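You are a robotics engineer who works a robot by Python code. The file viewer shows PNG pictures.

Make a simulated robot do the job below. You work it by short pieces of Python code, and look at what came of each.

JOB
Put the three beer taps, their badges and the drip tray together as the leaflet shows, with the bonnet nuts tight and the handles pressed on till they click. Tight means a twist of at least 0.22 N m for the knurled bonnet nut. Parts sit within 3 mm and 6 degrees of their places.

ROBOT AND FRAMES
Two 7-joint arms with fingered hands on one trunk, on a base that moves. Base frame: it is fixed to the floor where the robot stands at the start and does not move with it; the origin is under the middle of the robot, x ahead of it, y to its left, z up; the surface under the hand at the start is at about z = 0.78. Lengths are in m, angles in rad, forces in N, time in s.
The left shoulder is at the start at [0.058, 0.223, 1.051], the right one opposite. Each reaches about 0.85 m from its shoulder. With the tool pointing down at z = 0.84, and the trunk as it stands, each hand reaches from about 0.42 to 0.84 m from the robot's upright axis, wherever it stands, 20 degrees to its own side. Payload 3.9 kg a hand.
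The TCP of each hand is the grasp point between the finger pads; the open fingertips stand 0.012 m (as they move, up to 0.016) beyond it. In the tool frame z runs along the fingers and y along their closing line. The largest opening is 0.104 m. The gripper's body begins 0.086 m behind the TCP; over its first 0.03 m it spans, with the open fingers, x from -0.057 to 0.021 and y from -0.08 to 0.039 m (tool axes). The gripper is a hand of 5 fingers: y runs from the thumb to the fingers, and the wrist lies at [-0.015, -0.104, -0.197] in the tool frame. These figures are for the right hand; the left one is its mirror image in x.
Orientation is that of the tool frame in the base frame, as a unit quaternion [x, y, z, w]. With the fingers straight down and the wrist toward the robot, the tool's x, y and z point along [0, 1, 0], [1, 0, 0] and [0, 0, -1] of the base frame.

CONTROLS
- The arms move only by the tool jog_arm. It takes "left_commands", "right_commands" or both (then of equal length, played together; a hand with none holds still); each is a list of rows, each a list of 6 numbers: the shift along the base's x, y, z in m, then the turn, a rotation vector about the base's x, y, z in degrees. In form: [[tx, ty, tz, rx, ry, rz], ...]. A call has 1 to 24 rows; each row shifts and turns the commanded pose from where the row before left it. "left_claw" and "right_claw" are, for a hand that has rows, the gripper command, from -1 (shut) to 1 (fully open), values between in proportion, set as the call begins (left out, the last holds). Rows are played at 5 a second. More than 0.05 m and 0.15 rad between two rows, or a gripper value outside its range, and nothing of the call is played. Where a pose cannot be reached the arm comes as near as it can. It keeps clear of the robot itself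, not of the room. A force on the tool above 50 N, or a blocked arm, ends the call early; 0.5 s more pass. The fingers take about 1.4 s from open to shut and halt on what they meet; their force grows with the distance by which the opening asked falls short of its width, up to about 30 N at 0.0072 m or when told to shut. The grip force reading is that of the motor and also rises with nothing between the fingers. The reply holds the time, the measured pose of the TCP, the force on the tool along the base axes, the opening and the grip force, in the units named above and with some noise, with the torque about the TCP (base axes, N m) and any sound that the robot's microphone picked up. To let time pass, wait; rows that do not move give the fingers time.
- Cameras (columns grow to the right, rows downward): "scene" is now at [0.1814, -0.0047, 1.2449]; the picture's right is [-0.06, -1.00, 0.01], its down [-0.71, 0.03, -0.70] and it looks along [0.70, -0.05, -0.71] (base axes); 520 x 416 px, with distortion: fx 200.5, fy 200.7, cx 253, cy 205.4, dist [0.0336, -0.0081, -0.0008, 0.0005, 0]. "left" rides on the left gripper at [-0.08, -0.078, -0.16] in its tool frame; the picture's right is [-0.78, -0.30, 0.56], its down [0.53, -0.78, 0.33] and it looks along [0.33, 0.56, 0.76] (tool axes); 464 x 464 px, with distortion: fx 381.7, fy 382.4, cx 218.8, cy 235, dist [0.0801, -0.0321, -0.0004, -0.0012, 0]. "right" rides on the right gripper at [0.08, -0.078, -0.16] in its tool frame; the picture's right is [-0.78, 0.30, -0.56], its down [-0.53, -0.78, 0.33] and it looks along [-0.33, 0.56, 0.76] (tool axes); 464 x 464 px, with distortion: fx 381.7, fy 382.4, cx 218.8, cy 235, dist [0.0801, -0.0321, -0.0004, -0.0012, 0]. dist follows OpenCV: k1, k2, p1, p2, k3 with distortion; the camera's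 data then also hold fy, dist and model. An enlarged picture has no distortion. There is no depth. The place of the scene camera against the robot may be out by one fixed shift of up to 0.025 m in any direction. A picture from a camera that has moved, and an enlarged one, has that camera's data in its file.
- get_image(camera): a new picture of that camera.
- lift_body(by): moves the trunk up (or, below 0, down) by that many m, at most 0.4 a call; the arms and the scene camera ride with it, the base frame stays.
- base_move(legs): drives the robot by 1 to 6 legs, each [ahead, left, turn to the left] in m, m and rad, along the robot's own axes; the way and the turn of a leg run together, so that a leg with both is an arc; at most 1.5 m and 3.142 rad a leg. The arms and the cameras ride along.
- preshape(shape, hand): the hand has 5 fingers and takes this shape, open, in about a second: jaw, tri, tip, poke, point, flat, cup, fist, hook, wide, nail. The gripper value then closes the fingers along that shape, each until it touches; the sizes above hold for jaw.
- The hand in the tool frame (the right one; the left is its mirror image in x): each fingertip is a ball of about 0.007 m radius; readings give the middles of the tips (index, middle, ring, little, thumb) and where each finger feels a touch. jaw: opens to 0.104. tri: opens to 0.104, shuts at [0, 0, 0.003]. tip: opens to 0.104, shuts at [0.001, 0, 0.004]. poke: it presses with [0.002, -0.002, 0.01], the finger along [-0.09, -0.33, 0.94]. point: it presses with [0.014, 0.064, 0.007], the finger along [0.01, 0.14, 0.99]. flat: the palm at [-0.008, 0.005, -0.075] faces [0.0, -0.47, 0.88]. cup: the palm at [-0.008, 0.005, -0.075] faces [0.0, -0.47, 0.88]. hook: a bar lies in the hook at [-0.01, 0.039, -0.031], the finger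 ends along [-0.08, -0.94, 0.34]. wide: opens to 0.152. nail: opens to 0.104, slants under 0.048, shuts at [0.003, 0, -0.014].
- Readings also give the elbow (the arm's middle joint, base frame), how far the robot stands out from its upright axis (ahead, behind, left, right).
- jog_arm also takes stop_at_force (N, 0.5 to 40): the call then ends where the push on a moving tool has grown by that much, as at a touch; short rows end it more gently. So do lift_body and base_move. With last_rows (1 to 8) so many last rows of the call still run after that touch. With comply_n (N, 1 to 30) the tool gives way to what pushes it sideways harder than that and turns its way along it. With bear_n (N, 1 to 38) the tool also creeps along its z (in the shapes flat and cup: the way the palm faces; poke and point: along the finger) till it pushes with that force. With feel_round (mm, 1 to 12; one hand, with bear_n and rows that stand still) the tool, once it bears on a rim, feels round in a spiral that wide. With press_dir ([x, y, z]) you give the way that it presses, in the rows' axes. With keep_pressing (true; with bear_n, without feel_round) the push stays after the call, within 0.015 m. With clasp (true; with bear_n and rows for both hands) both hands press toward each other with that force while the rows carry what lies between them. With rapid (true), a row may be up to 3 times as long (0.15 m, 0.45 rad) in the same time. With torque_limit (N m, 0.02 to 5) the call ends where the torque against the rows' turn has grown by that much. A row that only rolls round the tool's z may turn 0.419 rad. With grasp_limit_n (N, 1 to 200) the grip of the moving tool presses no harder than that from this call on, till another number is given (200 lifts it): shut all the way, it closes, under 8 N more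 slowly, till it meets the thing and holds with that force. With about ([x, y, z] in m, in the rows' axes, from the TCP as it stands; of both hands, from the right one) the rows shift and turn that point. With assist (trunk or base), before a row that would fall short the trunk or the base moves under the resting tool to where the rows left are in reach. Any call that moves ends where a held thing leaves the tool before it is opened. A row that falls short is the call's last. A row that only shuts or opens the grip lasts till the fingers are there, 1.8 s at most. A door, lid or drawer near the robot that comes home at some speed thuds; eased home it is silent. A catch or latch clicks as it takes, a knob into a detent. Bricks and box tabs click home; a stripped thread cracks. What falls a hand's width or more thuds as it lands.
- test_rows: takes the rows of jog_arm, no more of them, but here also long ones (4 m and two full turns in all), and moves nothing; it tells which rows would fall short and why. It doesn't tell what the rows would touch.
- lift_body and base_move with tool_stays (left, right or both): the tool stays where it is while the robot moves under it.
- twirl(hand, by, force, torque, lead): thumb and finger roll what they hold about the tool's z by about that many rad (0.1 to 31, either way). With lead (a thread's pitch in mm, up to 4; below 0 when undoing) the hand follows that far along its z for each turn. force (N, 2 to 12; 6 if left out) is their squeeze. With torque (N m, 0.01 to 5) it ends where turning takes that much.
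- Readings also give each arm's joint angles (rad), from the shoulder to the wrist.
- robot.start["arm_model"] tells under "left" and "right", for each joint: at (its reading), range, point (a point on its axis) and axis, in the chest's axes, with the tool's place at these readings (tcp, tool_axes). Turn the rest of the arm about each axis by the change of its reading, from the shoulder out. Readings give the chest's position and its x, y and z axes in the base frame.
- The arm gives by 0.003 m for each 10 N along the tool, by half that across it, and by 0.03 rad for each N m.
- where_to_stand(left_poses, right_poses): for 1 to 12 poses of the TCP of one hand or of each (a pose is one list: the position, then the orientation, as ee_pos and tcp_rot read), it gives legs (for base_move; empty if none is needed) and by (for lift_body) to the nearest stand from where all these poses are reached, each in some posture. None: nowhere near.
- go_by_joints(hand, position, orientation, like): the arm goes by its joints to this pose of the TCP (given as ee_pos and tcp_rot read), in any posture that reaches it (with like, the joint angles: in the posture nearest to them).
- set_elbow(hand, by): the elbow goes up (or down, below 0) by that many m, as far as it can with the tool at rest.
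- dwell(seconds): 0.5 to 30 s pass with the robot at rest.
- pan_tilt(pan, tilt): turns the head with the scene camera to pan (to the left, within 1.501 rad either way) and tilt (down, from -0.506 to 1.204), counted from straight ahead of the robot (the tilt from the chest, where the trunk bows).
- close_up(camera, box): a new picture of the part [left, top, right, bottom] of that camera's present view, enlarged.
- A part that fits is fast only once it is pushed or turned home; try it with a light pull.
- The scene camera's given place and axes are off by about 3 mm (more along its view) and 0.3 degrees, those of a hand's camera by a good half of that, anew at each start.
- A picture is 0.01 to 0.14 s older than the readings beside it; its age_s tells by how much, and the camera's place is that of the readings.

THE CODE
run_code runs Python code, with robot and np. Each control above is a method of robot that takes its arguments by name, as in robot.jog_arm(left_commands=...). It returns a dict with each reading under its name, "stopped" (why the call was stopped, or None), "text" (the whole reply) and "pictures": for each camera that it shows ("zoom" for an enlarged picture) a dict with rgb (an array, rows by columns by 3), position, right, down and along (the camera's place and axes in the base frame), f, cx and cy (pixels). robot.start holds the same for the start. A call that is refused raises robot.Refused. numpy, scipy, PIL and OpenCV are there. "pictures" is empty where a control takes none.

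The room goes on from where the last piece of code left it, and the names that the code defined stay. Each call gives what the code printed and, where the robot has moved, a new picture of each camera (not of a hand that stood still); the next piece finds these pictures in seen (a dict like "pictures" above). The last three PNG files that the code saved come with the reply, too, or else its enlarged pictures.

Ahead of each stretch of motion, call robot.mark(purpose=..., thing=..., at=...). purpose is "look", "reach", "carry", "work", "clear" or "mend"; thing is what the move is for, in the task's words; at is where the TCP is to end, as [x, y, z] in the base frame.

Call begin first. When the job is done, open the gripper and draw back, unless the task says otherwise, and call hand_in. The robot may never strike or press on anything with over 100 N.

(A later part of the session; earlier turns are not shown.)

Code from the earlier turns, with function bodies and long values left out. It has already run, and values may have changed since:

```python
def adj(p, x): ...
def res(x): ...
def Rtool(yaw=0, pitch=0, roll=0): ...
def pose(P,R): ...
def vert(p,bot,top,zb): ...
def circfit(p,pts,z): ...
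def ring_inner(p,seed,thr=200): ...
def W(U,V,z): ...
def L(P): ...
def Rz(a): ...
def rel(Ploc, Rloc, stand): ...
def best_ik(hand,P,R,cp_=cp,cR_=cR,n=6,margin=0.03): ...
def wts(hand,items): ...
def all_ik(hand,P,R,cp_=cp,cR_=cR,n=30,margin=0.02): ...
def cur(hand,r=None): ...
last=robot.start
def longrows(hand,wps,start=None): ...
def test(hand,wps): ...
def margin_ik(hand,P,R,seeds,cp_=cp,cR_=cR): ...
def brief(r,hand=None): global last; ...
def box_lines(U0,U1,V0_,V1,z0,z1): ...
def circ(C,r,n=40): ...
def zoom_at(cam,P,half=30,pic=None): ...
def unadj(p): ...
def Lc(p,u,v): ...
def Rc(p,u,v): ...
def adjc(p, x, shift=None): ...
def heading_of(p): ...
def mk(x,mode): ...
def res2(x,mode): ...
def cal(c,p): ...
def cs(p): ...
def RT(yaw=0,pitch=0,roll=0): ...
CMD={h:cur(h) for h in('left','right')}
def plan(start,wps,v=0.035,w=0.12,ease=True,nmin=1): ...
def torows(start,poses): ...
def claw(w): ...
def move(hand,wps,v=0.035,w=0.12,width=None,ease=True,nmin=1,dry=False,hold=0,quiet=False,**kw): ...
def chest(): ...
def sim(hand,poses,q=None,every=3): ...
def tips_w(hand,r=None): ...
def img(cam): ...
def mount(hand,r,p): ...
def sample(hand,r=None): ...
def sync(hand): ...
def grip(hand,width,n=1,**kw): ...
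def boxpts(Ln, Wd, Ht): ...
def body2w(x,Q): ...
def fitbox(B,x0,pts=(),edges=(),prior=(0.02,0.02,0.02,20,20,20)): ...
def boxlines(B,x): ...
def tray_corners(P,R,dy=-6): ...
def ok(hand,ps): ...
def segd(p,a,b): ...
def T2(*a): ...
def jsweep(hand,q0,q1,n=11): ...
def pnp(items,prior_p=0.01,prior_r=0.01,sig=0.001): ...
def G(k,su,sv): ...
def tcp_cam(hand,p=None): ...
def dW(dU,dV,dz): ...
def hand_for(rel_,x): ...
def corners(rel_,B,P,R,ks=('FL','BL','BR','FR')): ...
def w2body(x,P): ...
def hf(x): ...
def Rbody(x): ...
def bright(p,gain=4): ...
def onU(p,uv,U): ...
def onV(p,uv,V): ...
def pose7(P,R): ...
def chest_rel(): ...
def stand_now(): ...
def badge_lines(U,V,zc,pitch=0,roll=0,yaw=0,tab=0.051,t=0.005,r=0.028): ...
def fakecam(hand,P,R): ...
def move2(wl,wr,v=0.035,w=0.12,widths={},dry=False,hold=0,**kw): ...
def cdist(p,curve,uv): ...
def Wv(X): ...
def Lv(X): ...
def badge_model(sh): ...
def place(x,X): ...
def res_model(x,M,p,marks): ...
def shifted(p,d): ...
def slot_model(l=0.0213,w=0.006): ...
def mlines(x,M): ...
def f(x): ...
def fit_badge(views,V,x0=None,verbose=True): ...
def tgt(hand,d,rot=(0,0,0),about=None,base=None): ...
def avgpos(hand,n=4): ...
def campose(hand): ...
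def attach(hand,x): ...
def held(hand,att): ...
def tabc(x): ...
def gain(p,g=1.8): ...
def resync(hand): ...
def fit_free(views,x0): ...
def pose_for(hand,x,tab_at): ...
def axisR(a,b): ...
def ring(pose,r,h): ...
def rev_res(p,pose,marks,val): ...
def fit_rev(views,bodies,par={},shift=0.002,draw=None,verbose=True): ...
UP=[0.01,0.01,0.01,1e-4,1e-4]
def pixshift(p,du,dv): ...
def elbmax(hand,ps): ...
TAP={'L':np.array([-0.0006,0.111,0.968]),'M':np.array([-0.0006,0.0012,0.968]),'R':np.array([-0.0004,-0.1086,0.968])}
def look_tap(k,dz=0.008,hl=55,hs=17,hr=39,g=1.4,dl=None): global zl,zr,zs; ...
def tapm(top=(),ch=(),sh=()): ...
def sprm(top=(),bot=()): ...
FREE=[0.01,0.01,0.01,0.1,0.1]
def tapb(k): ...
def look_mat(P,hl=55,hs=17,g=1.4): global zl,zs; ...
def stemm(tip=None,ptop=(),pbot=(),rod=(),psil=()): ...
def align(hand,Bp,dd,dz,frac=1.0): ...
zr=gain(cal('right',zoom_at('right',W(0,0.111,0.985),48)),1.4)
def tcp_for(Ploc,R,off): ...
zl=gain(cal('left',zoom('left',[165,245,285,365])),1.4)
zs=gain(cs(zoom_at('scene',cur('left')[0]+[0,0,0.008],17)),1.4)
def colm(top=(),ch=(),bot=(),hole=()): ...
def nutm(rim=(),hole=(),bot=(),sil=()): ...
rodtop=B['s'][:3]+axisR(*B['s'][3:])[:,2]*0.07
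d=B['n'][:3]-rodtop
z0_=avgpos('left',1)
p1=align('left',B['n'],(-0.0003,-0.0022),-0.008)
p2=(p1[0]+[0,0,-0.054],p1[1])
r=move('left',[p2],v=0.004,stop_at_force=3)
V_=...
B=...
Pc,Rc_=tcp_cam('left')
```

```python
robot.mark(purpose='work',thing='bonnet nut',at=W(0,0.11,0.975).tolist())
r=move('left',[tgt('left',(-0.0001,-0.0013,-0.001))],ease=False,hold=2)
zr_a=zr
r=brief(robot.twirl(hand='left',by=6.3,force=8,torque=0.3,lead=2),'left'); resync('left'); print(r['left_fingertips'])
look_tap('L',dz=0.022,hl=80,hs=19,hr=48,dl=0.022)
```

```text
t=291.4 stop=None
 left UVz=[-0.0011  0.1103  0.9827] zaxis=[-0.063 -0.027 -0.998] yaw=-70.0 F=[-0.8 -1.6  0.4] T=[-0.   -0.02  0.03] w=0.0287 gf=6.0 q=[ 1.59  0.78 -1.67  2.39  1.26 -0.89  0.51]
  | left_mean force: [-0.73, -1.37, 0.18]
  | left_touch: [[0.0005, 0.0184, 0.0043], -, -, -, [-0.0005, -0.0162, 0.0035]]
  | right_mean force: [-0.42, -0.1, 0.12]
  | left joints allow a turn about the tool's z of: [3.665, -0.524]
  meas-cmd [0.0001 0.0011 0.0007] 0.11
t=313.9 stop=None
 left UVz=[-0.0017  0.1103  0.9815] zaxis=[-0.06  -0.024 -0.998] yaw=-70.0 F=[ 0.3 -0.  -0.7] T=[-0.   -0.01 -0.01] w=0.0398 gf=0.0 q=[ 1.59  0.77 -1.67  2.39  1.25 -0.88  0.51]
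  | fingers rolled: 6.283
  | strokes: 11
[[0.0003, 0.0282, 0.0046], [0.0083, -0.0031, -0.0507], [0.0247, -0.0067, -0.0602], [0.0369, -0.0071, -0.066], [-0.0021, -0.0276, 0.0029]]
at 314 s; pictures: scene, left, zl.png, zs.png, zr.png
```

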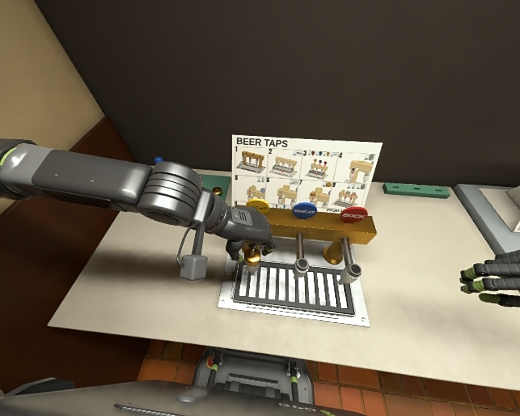

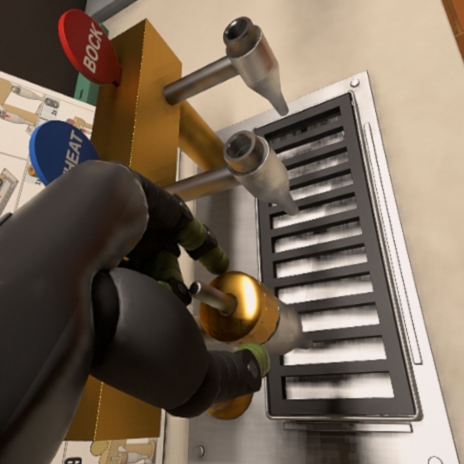

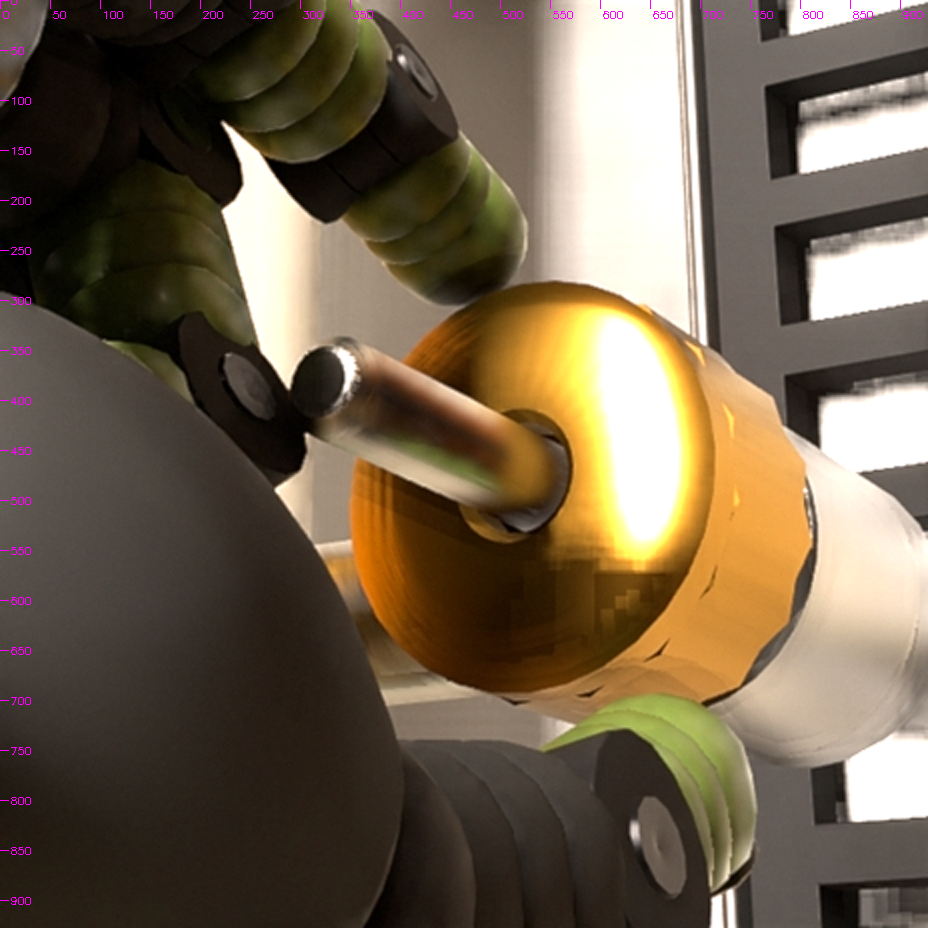

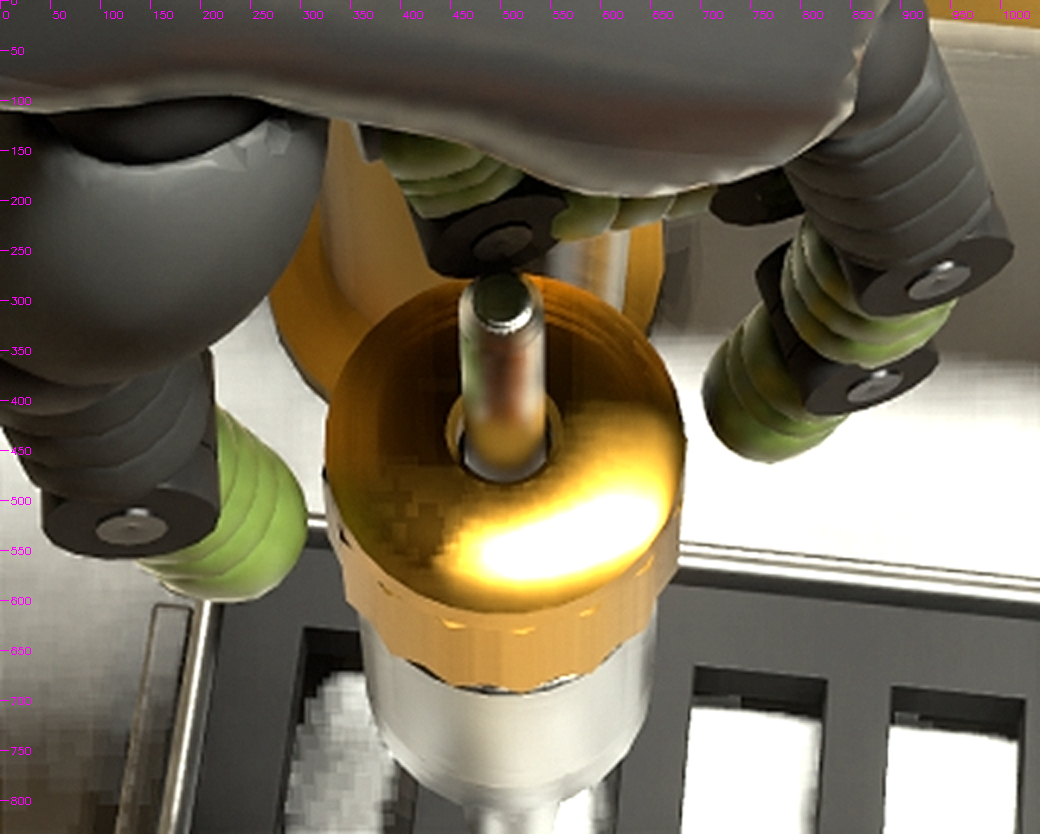

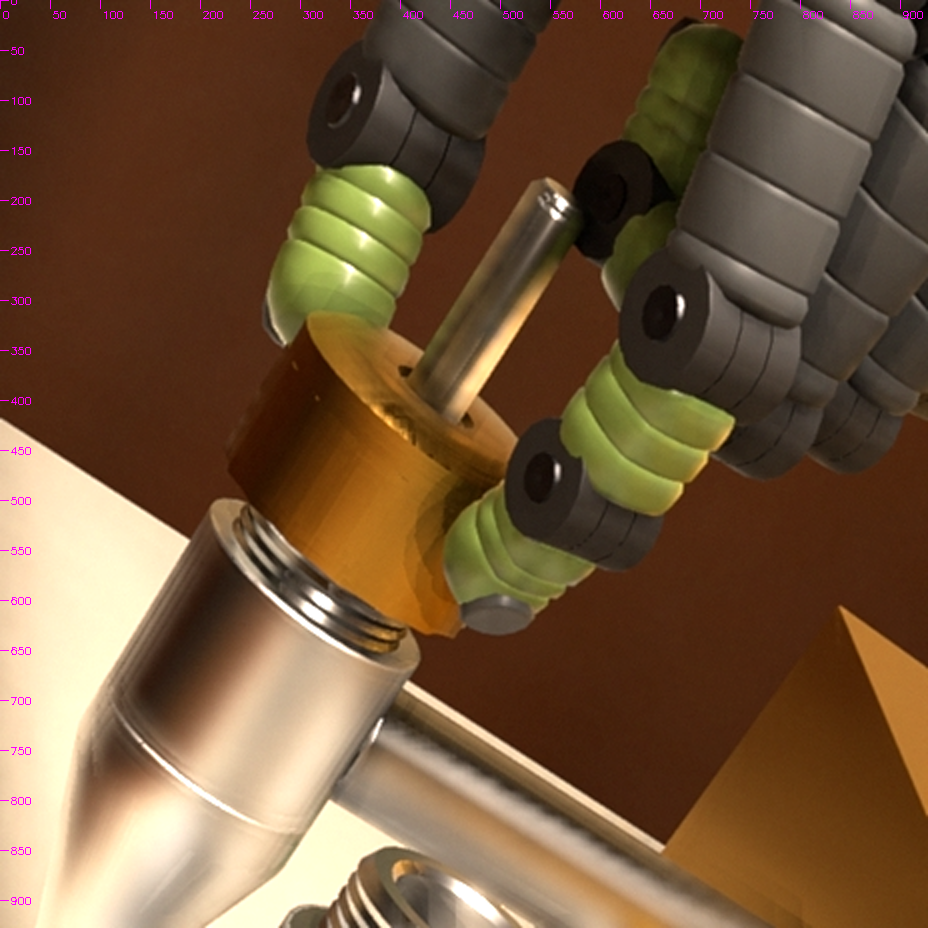

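```python
r=brief(robot.twirl(hand='left',by=19,force=8,torque=0.3,lead=2),'left'); resync('left'); print(r['left_fingertips'])
look_tap('L',dz=0.022,hl=80,hs=19,hr=48,dl=0.022)
```

```text
t=368.8 stop=the grip shut on nothing
 left UVz=[-0.0044  0.1302  0.9802] zaxis=[-0.07  -0.014 -0.997] yaw=166.1 F=[2.  8.3 1. ] T=[ 0.02 -0.    0.05] w=0.0079 gf=9.1 q=[ 1.45  0.32 -1.51  1.78  2.13 -1.81 -1.84]
  | left_mean force: [0.67, 4.07, 0.27]
  | left_touch: [[0.0016, -0.0019, 0.0058], -, -, -, [0.0024, -0.0136, 0.0028]]
  | right_mean force: [-0.03, 0.03, -0.07]
  | fingers rolled: 13.195
  | strokes: 19
  | stopped: the grip shut on nothing
[[-0.0037, -0.0016, 0.0021], [0.009, -0.0027, -0.0593], [0.0257, -0.0048, -0.065], [0.0373, -0.0056, -0.0703], [-0.0027, -0.0168, 0.0015]]
at 369 s; pictures: scene, left, zl.png, zs.png, zr.png
```

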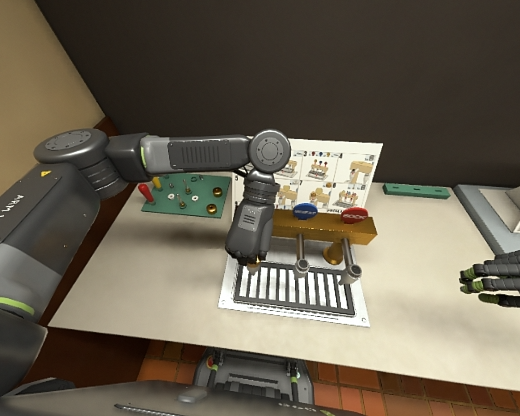

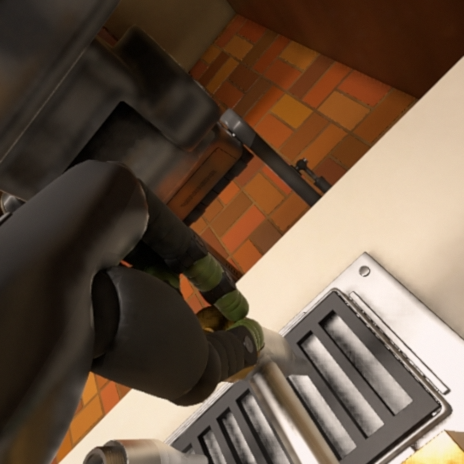

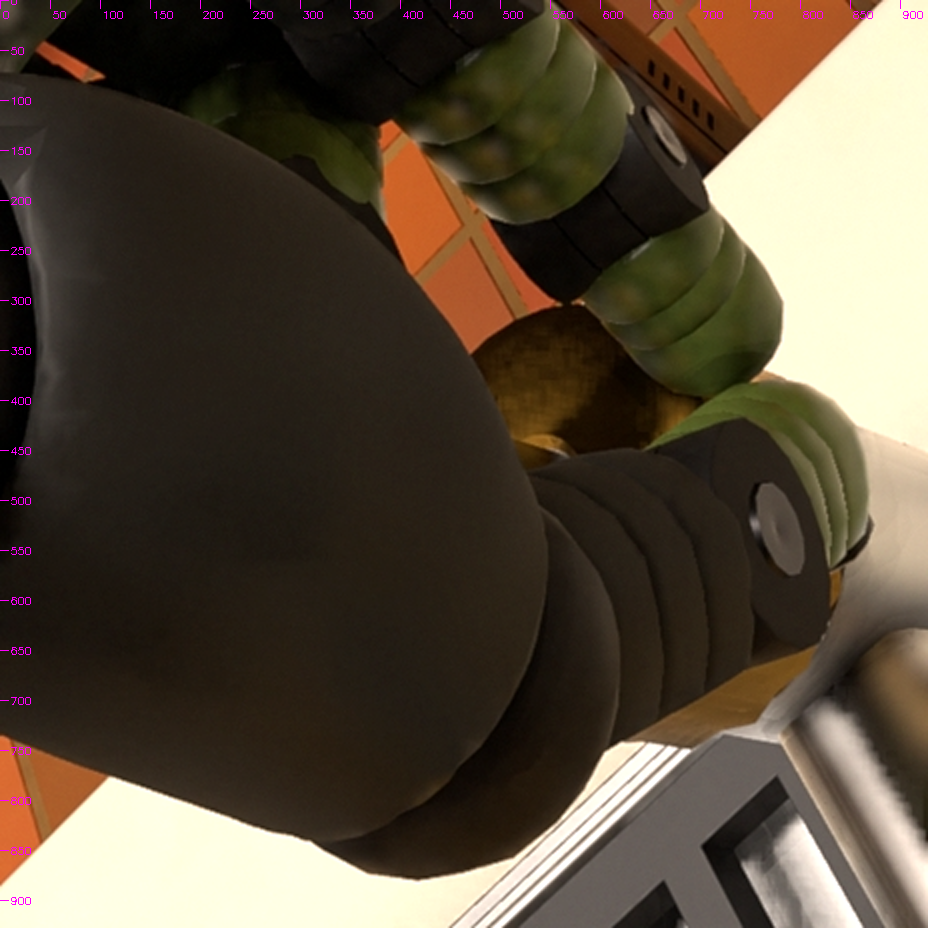

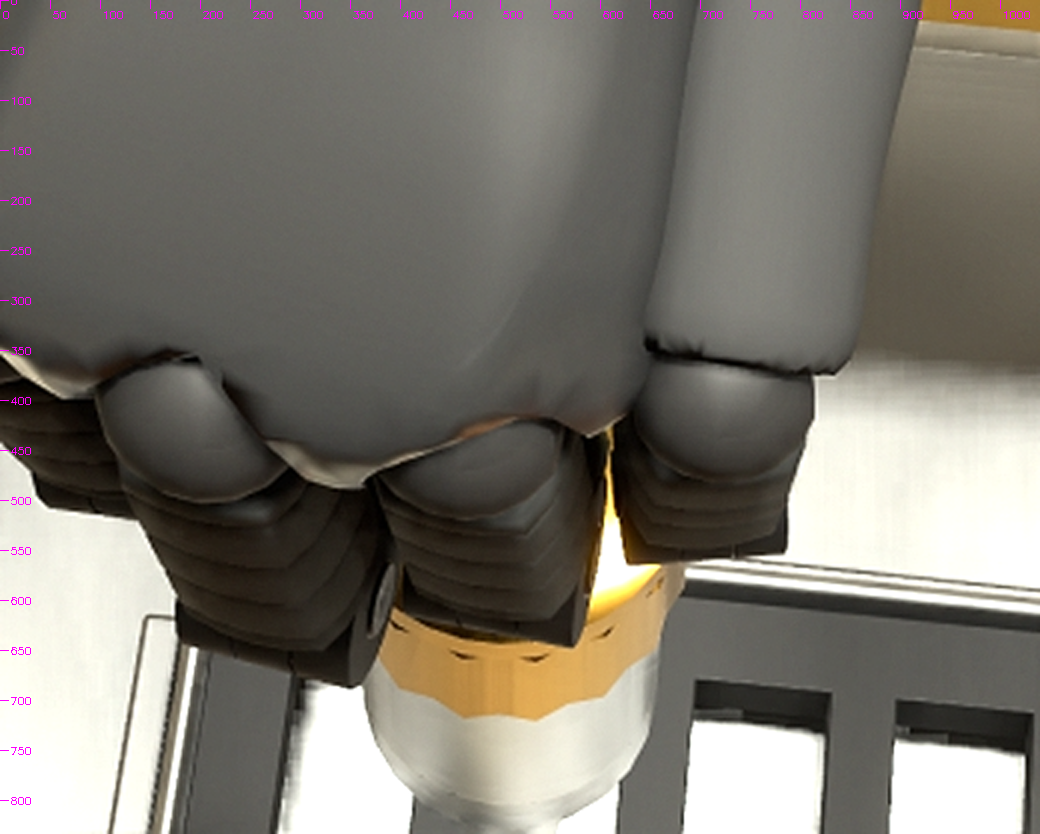

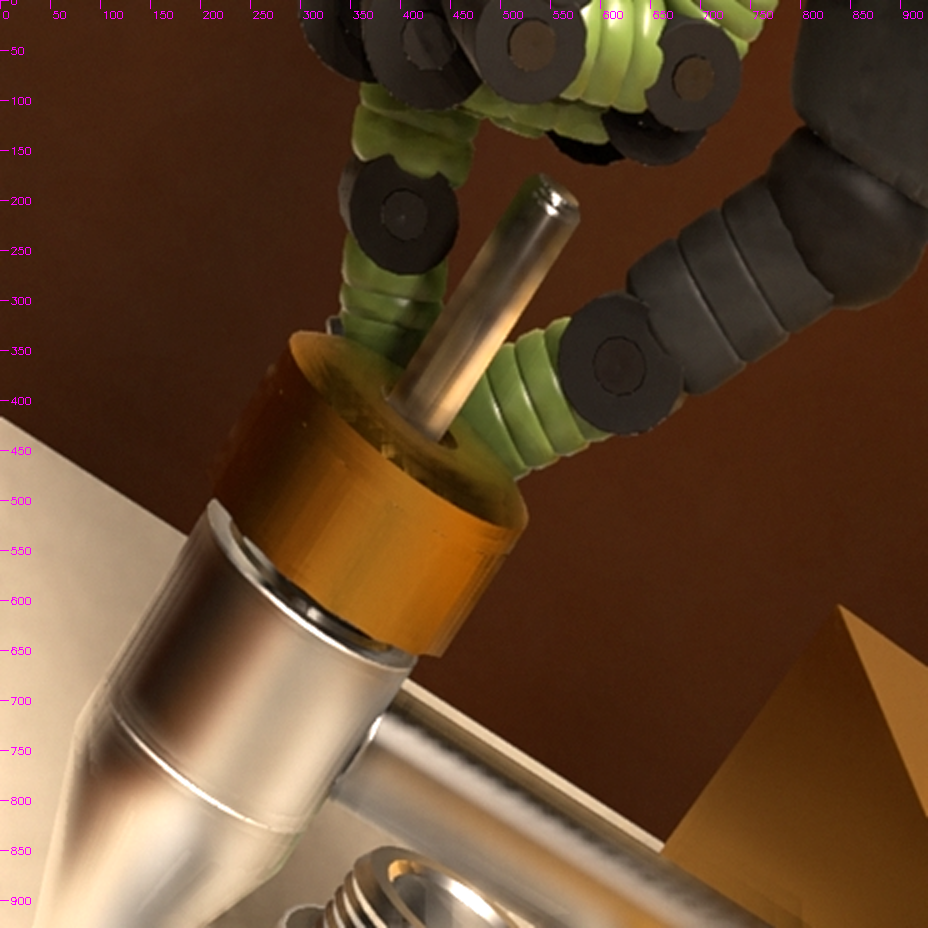

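```python
import inspect
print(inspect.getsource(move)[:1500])
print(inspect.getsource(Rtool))
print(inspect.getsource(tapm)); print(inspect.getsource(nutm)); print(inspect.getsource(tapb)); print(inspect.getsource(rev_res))
look_tap('L',dz=0.02,hl=90,hs=25,hr=55)
print(np.round(Lv(tips_w('left')),4))
print(last['text'])
```

```text
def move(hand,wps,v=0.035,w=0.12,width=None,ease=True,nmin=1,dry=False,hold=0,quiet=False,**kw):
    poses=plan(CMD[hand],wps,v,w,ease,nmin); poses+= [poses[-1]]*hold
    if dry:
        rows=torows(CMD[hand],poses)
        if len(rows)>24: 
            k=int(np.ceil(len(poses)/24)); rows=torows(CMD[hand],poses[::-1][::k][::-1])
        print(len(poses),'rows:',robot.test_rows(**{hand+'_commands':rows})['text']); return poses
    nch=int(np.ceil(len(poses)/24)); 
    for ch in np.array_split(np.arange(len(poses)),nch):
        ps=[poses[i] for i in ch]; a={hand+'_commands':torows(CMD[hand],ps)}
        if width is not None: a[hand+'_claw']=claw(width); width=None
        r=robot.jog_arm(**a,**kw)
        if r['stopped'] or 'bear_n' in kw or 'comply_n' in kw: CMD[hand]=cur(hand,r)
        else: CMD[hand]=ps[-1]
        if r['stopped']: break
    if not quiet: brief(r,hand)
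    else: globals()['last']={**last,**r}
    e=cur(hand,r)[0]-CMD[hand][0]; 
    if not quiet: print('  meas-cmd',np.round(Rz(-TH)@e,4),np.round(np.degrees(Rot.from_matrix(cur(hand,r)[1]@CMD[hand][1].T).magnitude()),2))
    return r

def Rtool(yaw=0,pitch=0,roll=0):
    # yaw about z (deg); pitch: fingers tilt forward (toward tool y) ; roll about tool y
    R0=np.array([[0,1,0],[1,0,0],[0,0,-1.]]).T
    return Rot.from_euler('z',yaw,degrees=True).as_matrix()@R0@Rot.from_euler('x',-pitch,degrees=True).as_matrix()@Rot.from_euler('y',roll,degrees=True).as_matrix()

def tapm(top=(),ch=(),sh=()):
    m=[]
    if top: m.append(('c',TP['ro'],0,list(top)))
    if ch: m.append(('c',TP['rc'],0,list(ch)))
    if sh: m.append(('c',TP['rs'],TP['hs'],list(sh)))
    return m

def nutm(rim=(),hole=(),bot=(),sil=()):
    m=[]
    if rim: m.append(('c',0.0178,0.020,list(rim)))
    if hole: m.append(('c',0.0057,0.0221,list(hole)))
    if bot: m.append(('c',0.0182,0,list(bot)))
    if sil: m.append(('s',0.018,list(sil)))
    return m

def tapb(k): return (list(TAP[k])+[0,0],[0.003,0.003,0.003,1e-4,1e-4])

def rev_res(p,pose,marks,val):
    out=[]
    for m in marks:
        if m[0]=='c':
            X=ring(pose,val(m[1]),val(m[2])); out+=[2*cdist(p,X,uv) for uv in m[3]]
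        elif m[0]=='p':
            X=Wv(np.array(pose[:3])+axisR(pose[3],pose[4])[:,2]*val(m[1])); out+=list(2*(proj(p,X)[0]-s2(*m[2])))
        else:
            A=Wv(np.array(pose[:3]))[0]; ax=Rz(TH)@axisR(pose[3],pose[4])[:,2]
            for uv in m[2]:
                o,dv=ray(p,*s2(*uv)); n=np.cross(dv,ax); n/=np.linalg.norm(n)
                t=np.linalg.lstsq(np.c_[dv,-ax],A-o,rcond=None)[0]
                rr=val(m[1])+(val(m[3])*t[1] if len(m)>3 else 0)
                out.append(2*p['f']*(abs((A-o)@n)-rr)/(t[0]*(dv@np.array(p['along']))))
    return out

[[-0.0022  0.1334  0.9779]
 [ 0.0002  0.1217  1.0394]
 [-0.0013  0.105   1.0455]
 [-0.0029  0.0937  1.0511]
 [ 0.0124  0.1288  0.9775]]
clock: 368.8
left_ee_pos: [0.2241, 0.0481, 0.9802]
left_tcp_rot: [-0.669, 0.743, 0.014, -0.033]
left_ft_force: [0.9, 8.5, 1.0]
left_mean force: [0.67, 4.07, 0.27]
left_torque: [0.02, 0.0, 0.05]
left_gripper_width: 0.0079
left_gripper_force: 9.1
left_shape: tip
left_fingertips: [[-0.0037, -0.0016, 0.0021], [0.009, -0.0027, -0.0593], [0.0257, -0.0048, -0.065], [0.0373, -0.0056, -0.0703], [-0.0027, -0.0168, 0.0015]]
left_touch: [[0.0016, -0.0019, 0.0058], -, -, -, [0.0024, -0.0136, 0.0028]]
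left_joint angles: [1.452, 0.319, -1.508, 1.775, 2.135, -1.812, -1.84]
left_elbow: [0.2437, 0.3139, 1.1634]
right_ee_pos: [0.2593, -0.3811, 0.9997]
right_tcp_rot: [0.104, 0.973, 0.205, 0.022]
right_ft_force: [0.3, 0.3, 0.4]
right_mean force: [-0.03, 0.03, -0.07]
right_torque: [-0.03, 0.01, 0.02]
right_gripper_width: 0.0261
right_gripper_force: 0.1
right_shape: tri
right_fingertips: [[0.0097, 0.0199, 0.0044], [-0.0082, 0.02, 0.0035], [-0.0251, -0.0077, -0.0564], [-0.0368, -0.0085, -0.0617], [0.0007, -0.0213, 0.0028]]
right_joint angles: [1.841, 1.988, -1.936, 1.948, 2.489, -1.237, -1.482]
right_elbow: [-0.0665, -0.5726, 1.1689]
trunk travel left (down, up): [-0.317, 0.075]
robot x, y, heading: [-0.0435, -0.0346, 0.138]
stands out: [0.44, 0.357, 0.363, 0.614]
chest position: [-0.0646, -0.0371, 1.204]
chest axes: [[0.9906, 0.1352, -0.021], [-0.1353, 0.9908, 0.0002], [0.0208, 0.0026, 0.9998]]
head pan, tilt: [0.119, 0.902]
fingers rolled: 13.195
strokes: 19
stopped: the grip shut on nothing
at 369 s; pictures: zl.png, zs.png, zr.png
```

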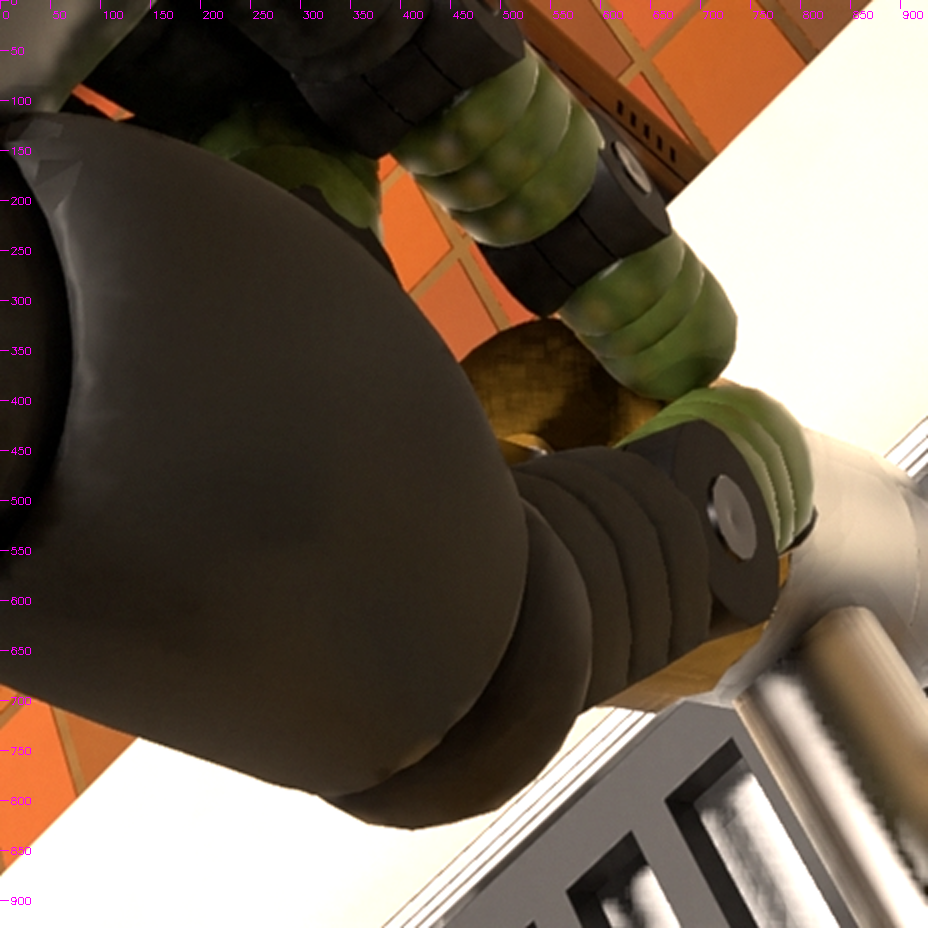

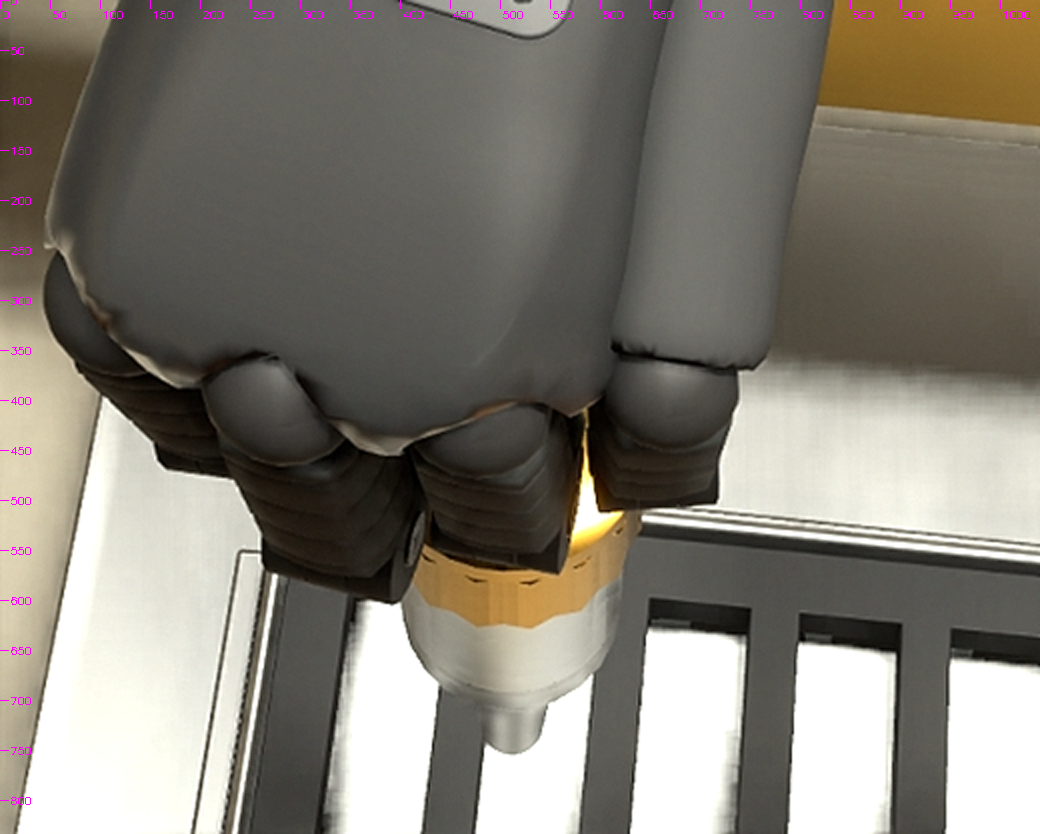

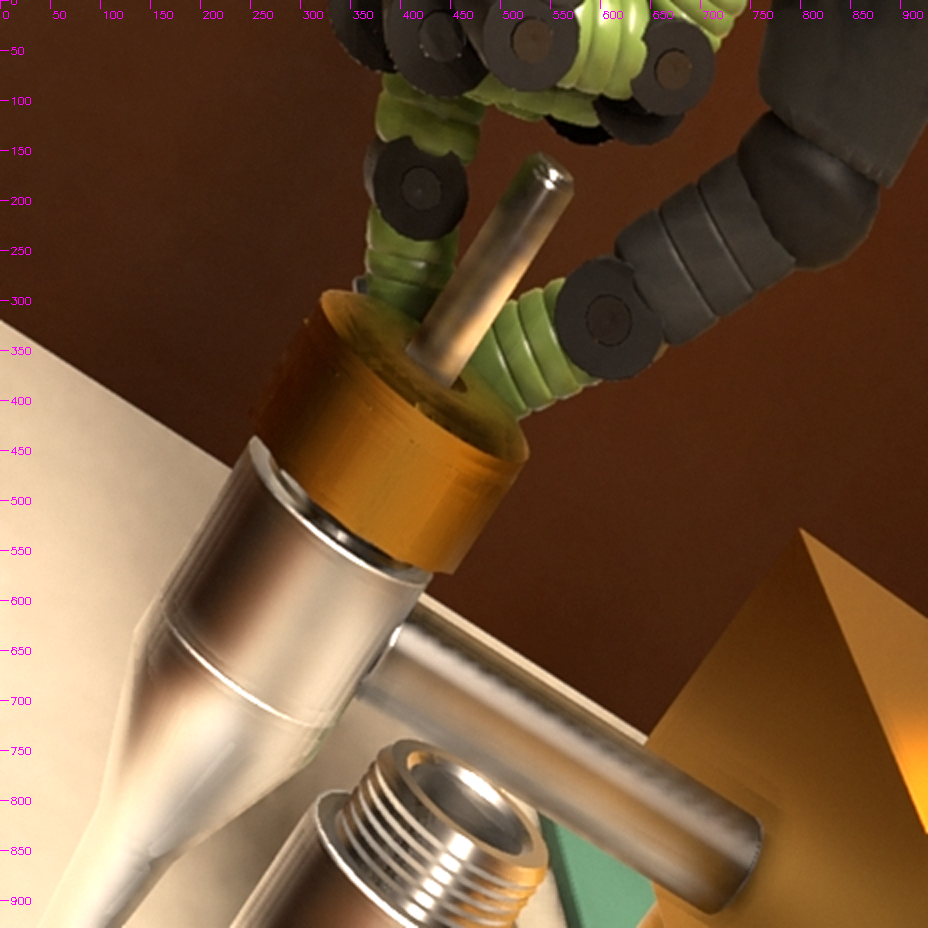

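```python
AX={'L':np.array([-0.002,0.1098,0.967])}
AX['M']=np.array(TAP['M'])+[-0.0015,-0.001,-0.001]; AX['R']=np.array(TAP['R'])+[-0.0015,-0.001,-0.001]
OFF3=np.array([-0.0007,0,0.0])
def onax(k,z,yaw,off=OFF3,d=(0,0)):
    R=RT(yaw); return tcp_for((AX[k][0]+d[0],AX[k][1]+d[1],z),R,off),R
# range check for the strokes, nothing moves
sv=CMD['left']
ps=plan(CMD['left'],[onax('L',0.995,-190),onax('L',0.985,-130),onax('L',0.973,-70)])
print(ok('left',ps)); elbmax('left',ps); q=sim('left',ps,every=5)
ps2=[onax('L',0.972,y) for y in np.arange(-70,-281,-15)]
sim('left',ps2,q,every=1)
print([ (np.round(j['range'],2)) for j in robot.start['arm_model']['left']['joints']] if isinstance(robot.start['arm_model']['left'],dict) and 'joints' in robot.start['arm_model']['left'] else robot.start['arm_model']['left'])
```

```text
True
elbow V max 0.518 (worst posture 0.518)
0 0.0 [ 1.48  0.29 -1.5   1.77  2.14 -1.79 -1.78] tcp [-0.003  0.115  0.991] elb [0.054 0.38  1.17 ] wr [0.102 0.081 1.185]
5 0.0001 [ 1.47  0.44 -1.48  1.88  2.11 -1.49 -1.36] tcp [-0.002  0.109  0.991] elb [0.04  0.428 1.171] wr [0.102 0.131 1.188]
10 0.0001 [ 1.47  0.63 -1.51  2.07  1.95 -1.14 -0.85] tcp [-0.001  0.109  0.984] elb [0.012 0.483 1.173] wr [0.071 0.186 1.181]
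15 0.0 [ 1.52  0.75 -1.61  2.3   1.51 -0.89 -0.06] tcp [-0.001  0.11   0.977] elb [-0.011  0.516  1.186] wr [0.016 0.214 1.175]
19 0.0001 [ 1.5   0.75 -1.62  2.42  1.12 -0.98  0.55] tcp [-0.001  0.11   0.973] elb [-0.012  0.516  1.18 ] wr [-0.023  0.213  1.17 ]
0 0.0 [ 1.5   0.75 -1.62  2.42  1.12 -0.97  0.55] tcp [-0.001  0.11   0.972] elb [-0.012  0.516  1.179] wr [-0.023  0.213  1.169]
1 0.0002 [ 1.54  0.76 -1.65  2.33  1.38 -0.87  0.13] tcp [-0.001  0.11   0.972] elb [-0.012  0.517  1.19 ] wr [0.004 0.215 1.169]
2 0.0001 [ 1.55  0.73 -1.66  2.24  1.66 -0.88 -0.3 ] tcp [-0.001  0.11   0.972] elb [-0.006  0.51   1.192] wr [0.032 0.21  1.169]
3 0.0 [ 1.53  0.67 -1.63  2.13  1.87 -0.98 -0.67] tcp [-0.001  0.11   0.972] elb [0.004 0.496 1.187] wr [0.056 0.198 1.169]
4 0.0001 [ 1.51  0.6  -1.6   2.04  2.   -1.12 -0.96] tcp [-0.001  0.109  0.972] elb [0.016 0.476 1.182] wr [0.077 0.18  1.169]
5 0.0001 [ 1.51  0.52 -1.58  1.95  2.08 -1.28 -1.2 ] tcp [-0.002  0.109  0.972] elb [0.029 0.453 1.179] wr [0.093 0.157 1.169]
6 0.0001 [ 1.5   0.44 -1.58  1.87  2.12 -1.43 -1.41] tcp [-0.002  0.109  0.972] elb [0.04  0.427 1.178] wr [0.102 0.131 1.169]
7 0.0001 [ 1.51  0.35 -1.58  1.81  2.13 -1.57 -1.61] tcp [-0.002  0.109  0.972] elb [0.05  0.401 1.178] wr [0.104 0.103 1.169]
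8 0.0001 [ 1.52  0.27 -1.59  1.77  2.12 -1.7  -1.79] tcp [-0.002  0.109  0.972] elb [0.056 0.376 1.18 ] wr [0.098 0.076 1.169]
9 0.0001 [ 1.52  0.2  -1.61  1.75  2.09 -1.81 -1.96] tcp [-0.002  0.109  0.972] elb [0.06  0.353 1.182] wr [0.086 0.051 1.169]
10 0.0001 [ 1.53  0.14 -1.62  1.76  2.04 -1.9  -2.14] tcp [-0.002  0.109  0.972] elb [0.063 0.333 1.185] wr [0.068 0.031 1.169]
11 0.0001 [ 1.54  0.09 -1.63  1.79  1.97 -1.98 -2.32] tcp [-0.003  0.109  0.972] elb [0.064 0.317 1.188] wr [0.045 0.015 1.169]
12 0.0 [ 1.59  0.05 -1.68  1.84  1.9  -2.01 -2.51] tcp [-0.003  0.11   0.972] elb [0.064 0.304 1.201] wr [0.019 0.006 1.169]
13 0.0001 [ 1.65  0.02 -1.73  1.91  1.83 -2.   -2.71] tcp [-0.003  0.11   0.972] elb [0.064 0.294 1.219] wr [-0.008  0.004  1.169]
14 0.0001 [ 1.67  0.01 -1.74  1.99  1.73 -2.01 -2.89] tcp [-0.003  0.11   0.972] elb [0.063 0.29  1.227] wr [-0.036  0.01   1.169]
{'at': [2.16072, 1.12277, -0.9348, 1.91707, 1.62839, -2.01114, 0.77667], 'range': [[-1.15192, 2.96706], [-0.40143, 2.56563], [-2.56563, 2.56563], [0.03491, 2.51327], [-2.86234, 2.86234], [-2.00713, 2.00713], [-3.00197, 3.00197]], 'point': [[0.0382, 0.1524, 0.0006], [0.0382, 0.2219, 0.0007], [0.0736, 0.3104, 0.0245], [0.1614, 0.5101, 0.0981], [0.1829, 0.4633, 0.1824], [0.2102, 0.3328, 0.339], [0.2502, 0.3328, 0.3012]], 'axis': [[0.0002, -1.0, -0.0011], [-0.5576, -0.001, 0.8301], [-0.3595, -0.9011, -0.2426], [0.893, -0.2567, -0.3697], [-0.1328, 0.6345, -0.7614], [-0.4807, -0.713, -0.5104], [-0.7275, -0.0006, 0.6861]], 'slides': [False, False, False, False, False, False, False], 'tcp': [0.3463, 0.3179, 0.1621], 'tool_axes': [[-0.0002, 1.0, 0.0006], [0.9858, 0.0001, 0.1681], [0.1681, 0.0007, -0.9858]]}
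at 369 s; pictures: scene
```

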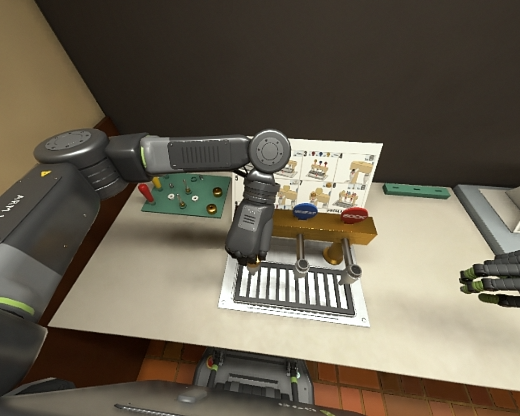

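```python
robot.mark(purpose='mend',thing='left bonnet nut',at=list(map(float,onax('L',0.973,-70)[0])))
move('left',[tgt('left',(0,0.005,0.004)),tgt('left',(0,0.006,0.016))],v=0.008,ease=False)
brief(robot.preshape(shape='tri',hand='left'),'left')
print(np.round(last['left_fingertips'],4))
move('left',[onax('L',0.995,-170),onax('L',0.988,-120),onax('L',0.974,-70)],v=0.02,w=0.13,width=0.054,grasp_limit_n=12)
print(np.round(last['left_fingertips'],4))
look_tap('L',dz=0.005,hl=75,hs=20,hr=45)
```

```text
t=369.9 stop=stopped in row 3 (left hand): the held thing left the tool; the commanded pose is now the measured one
 left UVz=[-0.0053  0.1314  0.9885] zaxis=[-0.069 -0.023 -0.997] yaw=166.0 F=[1.2 0.4 5.4] T=[ 0.   -0.07  0.03] w=0.0000 gf=6.6 q=[ 1.51  0.34 -1.55  1.79  2.18 -1.78 -1.86]
  | left_touch: [-, -, -, -, [0.0008, -0.0121, 0.0068]]
  | left joints allow a turn about the tool's z of: [1.571, -2.443]
  | stopped in row 3 (left hand): the held thing left the tool; the commanded pose is now the measured one
  meas-cmd [0. 0. 0.] 0.0
t=370.8 stop=None
 left UVz=[-0.0056  0.1307  0.9875] zaxis=[-0.069 -0.023 -0.997] yaw=166.0 F=[-0.1  0.2  0.1] T=[ 0.02 -0.03 -0.01] w=0.0950 gf=0.0 q=[ 1.51  0.34 -1.55  1.79  2.18 -1.78 -1.86]
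[[-0.0066  0.0493  0.0059]
 [ 0.0098  0.0515  0.0039]
 [ 0.0252 -0.0061 -0.0589]
 [ 0.0366 -0.0087 -0.065 ]
 [-0.0004 -0.0575  0.0024]]
t=375.3 stop=None
 left UVz=[-0.0029  0.111   0.9736] zaxis=[ 0.  0. -1.] yaw=-70.0 F=[ 0.4 -0.3  0.6] T=[0.01 0.01 0.02] w=0.0549 gf=0.1 q=[ 1.58  0.75 -1.68  2.43  1.13 -0.93  0.58]
  | left joints allow a turn about the tool's z of: [3.84, -0.349]
  meas-cmd [-0.0016  0.0009 -0.0004] 0.03
[[-0.0093  0.034   0.0047]
 [ 0.0093  0.0351  0.0037]
 [ 0.0246 -0.0077 -0.0552]
 [ 0.036  -0.0083 -0.0627]
 [ 0.0002 -0.034   0.0032]]
at 375 s; pictures: scene, left, zl.png, zs.png, zr.png
```

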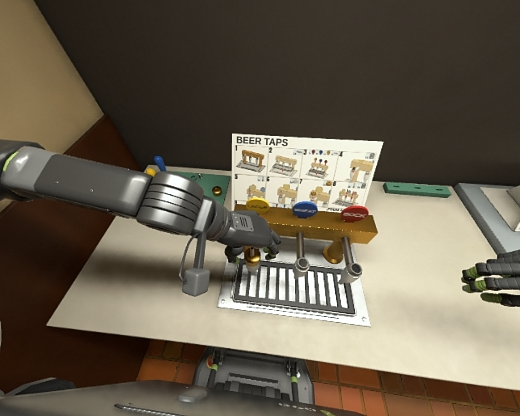

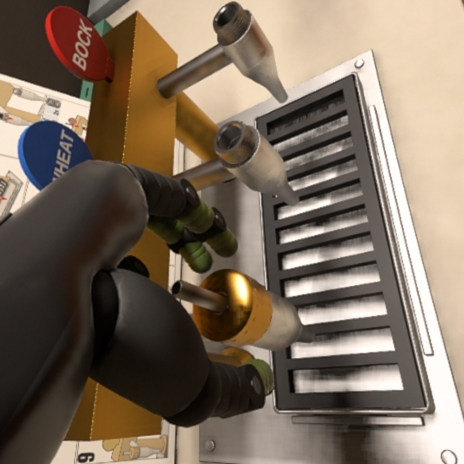

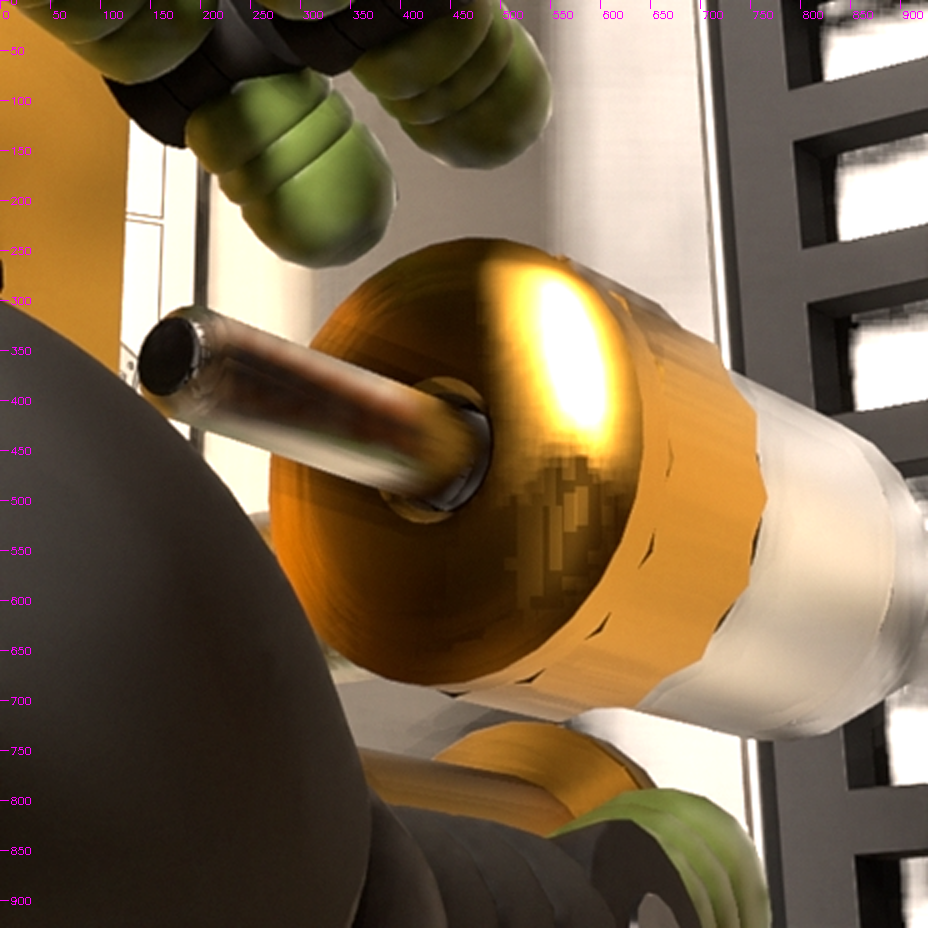

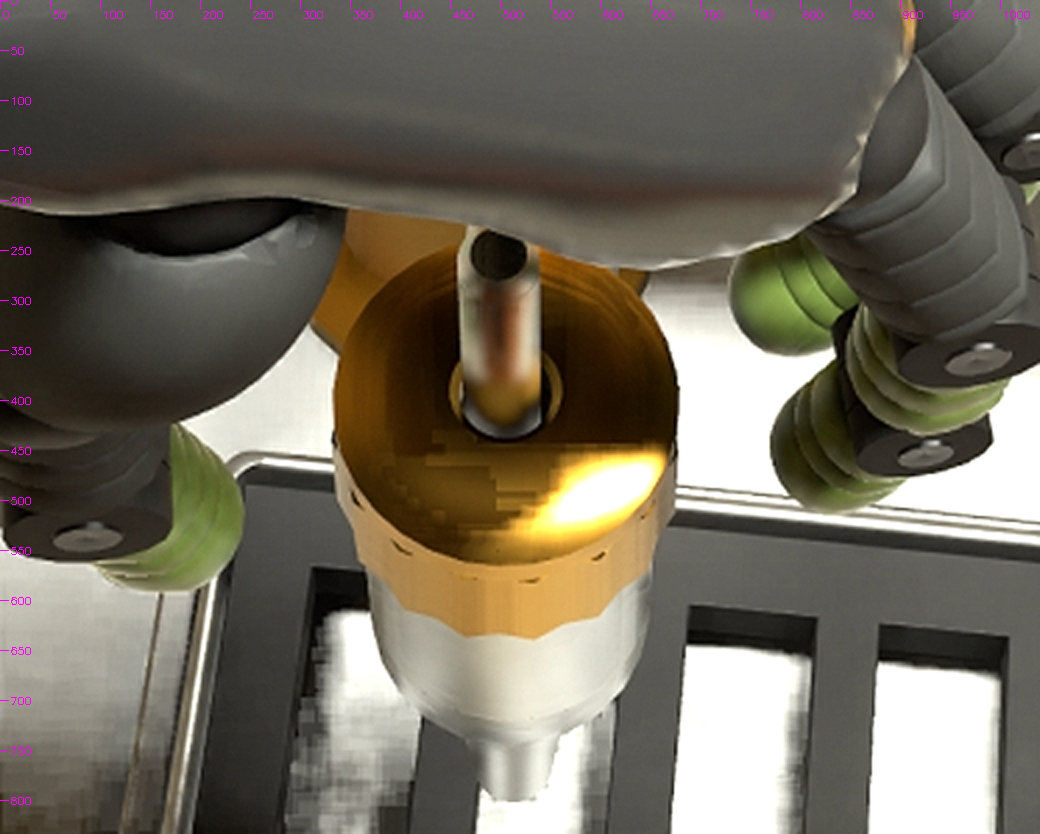

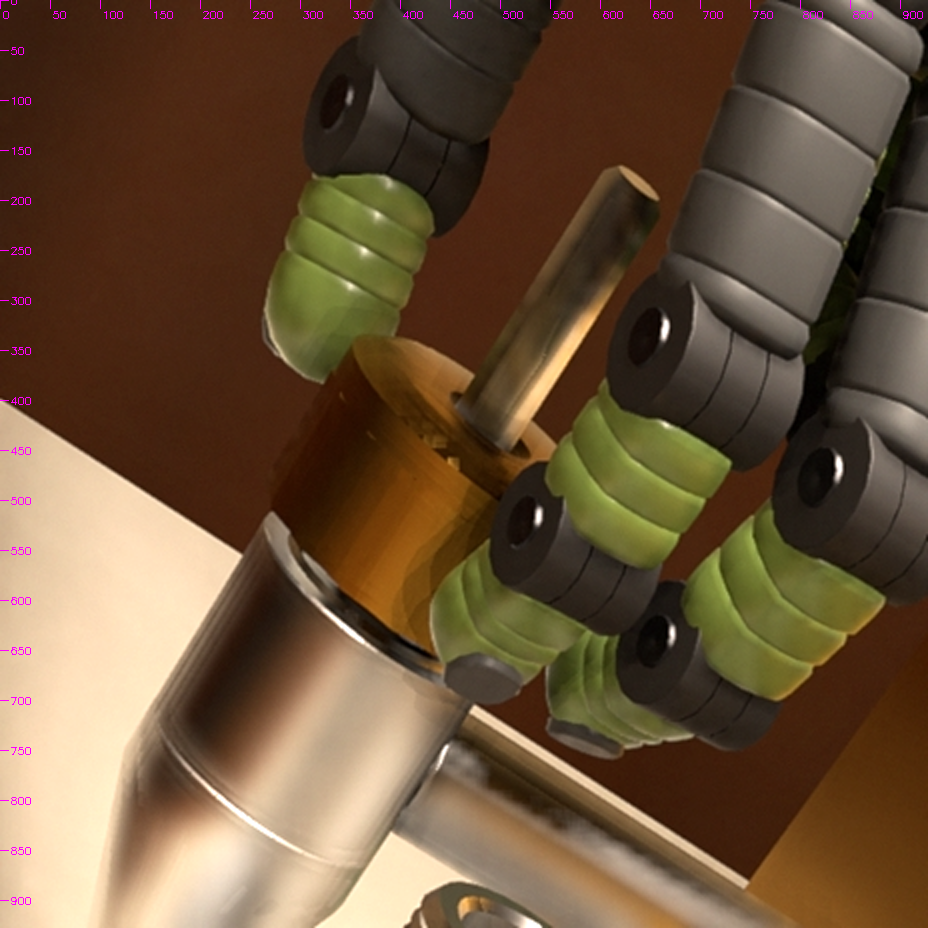

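```python
views=[(zl,{'nut':nutm(rim=[(480,238),(400,257),(330,322),(272,470),(360,665),(440,684),(550,640),(620,550),(643,450),(630,340)],hole=[(440,377),(490,440),(470,497),(420,522),(382,495)],bot=[(766,497),(750,590),(700,660),(755,410)])}),
(zs,{'nut':nutm(rim=[(335,400),(678,400),(505,563),(400,535),(620,525),(390,283),(620,290)],hole=[(450,390),(563,390),(505,438)],bot=[(470,635),(537,638),(410,607),(600,615)])}),
(zr,{'nut':nutm(rim=[(353,348),(380,337),(390,415),(450,468),(490,492)],bot=[(270,497),(330,575),(400,640)])})]
B,Pv,S=fit_rev(views,{'nut':([-0.002,0.11,0.959,0,0],[0.004,0.004,0.004,0.02,0.02])},draw=[0,1,2])
P,R=tcp_cam('left'); print('nut centre in tool',np.round(R.T@(W(*B['nut'][:2],B['nut'][2]+0.01)-P),4), L(P), avgpos('left',3))
```

```text
nut [-0.0027  0.1103  0.9598] lean deg [-0.1 -0.2]
{} shifts [-0.0033 -0.002   0.0021 -0.0028 -0.0001  0.0039] rms 2.51
nut centre in tool [-0.0002  0.0013  0.0045] [-0.0029  0.1117  0.9743] [-0.0029  0.1117  0.9743]
at 375 s; pictures: f0.png, f1.png, f2.png
```

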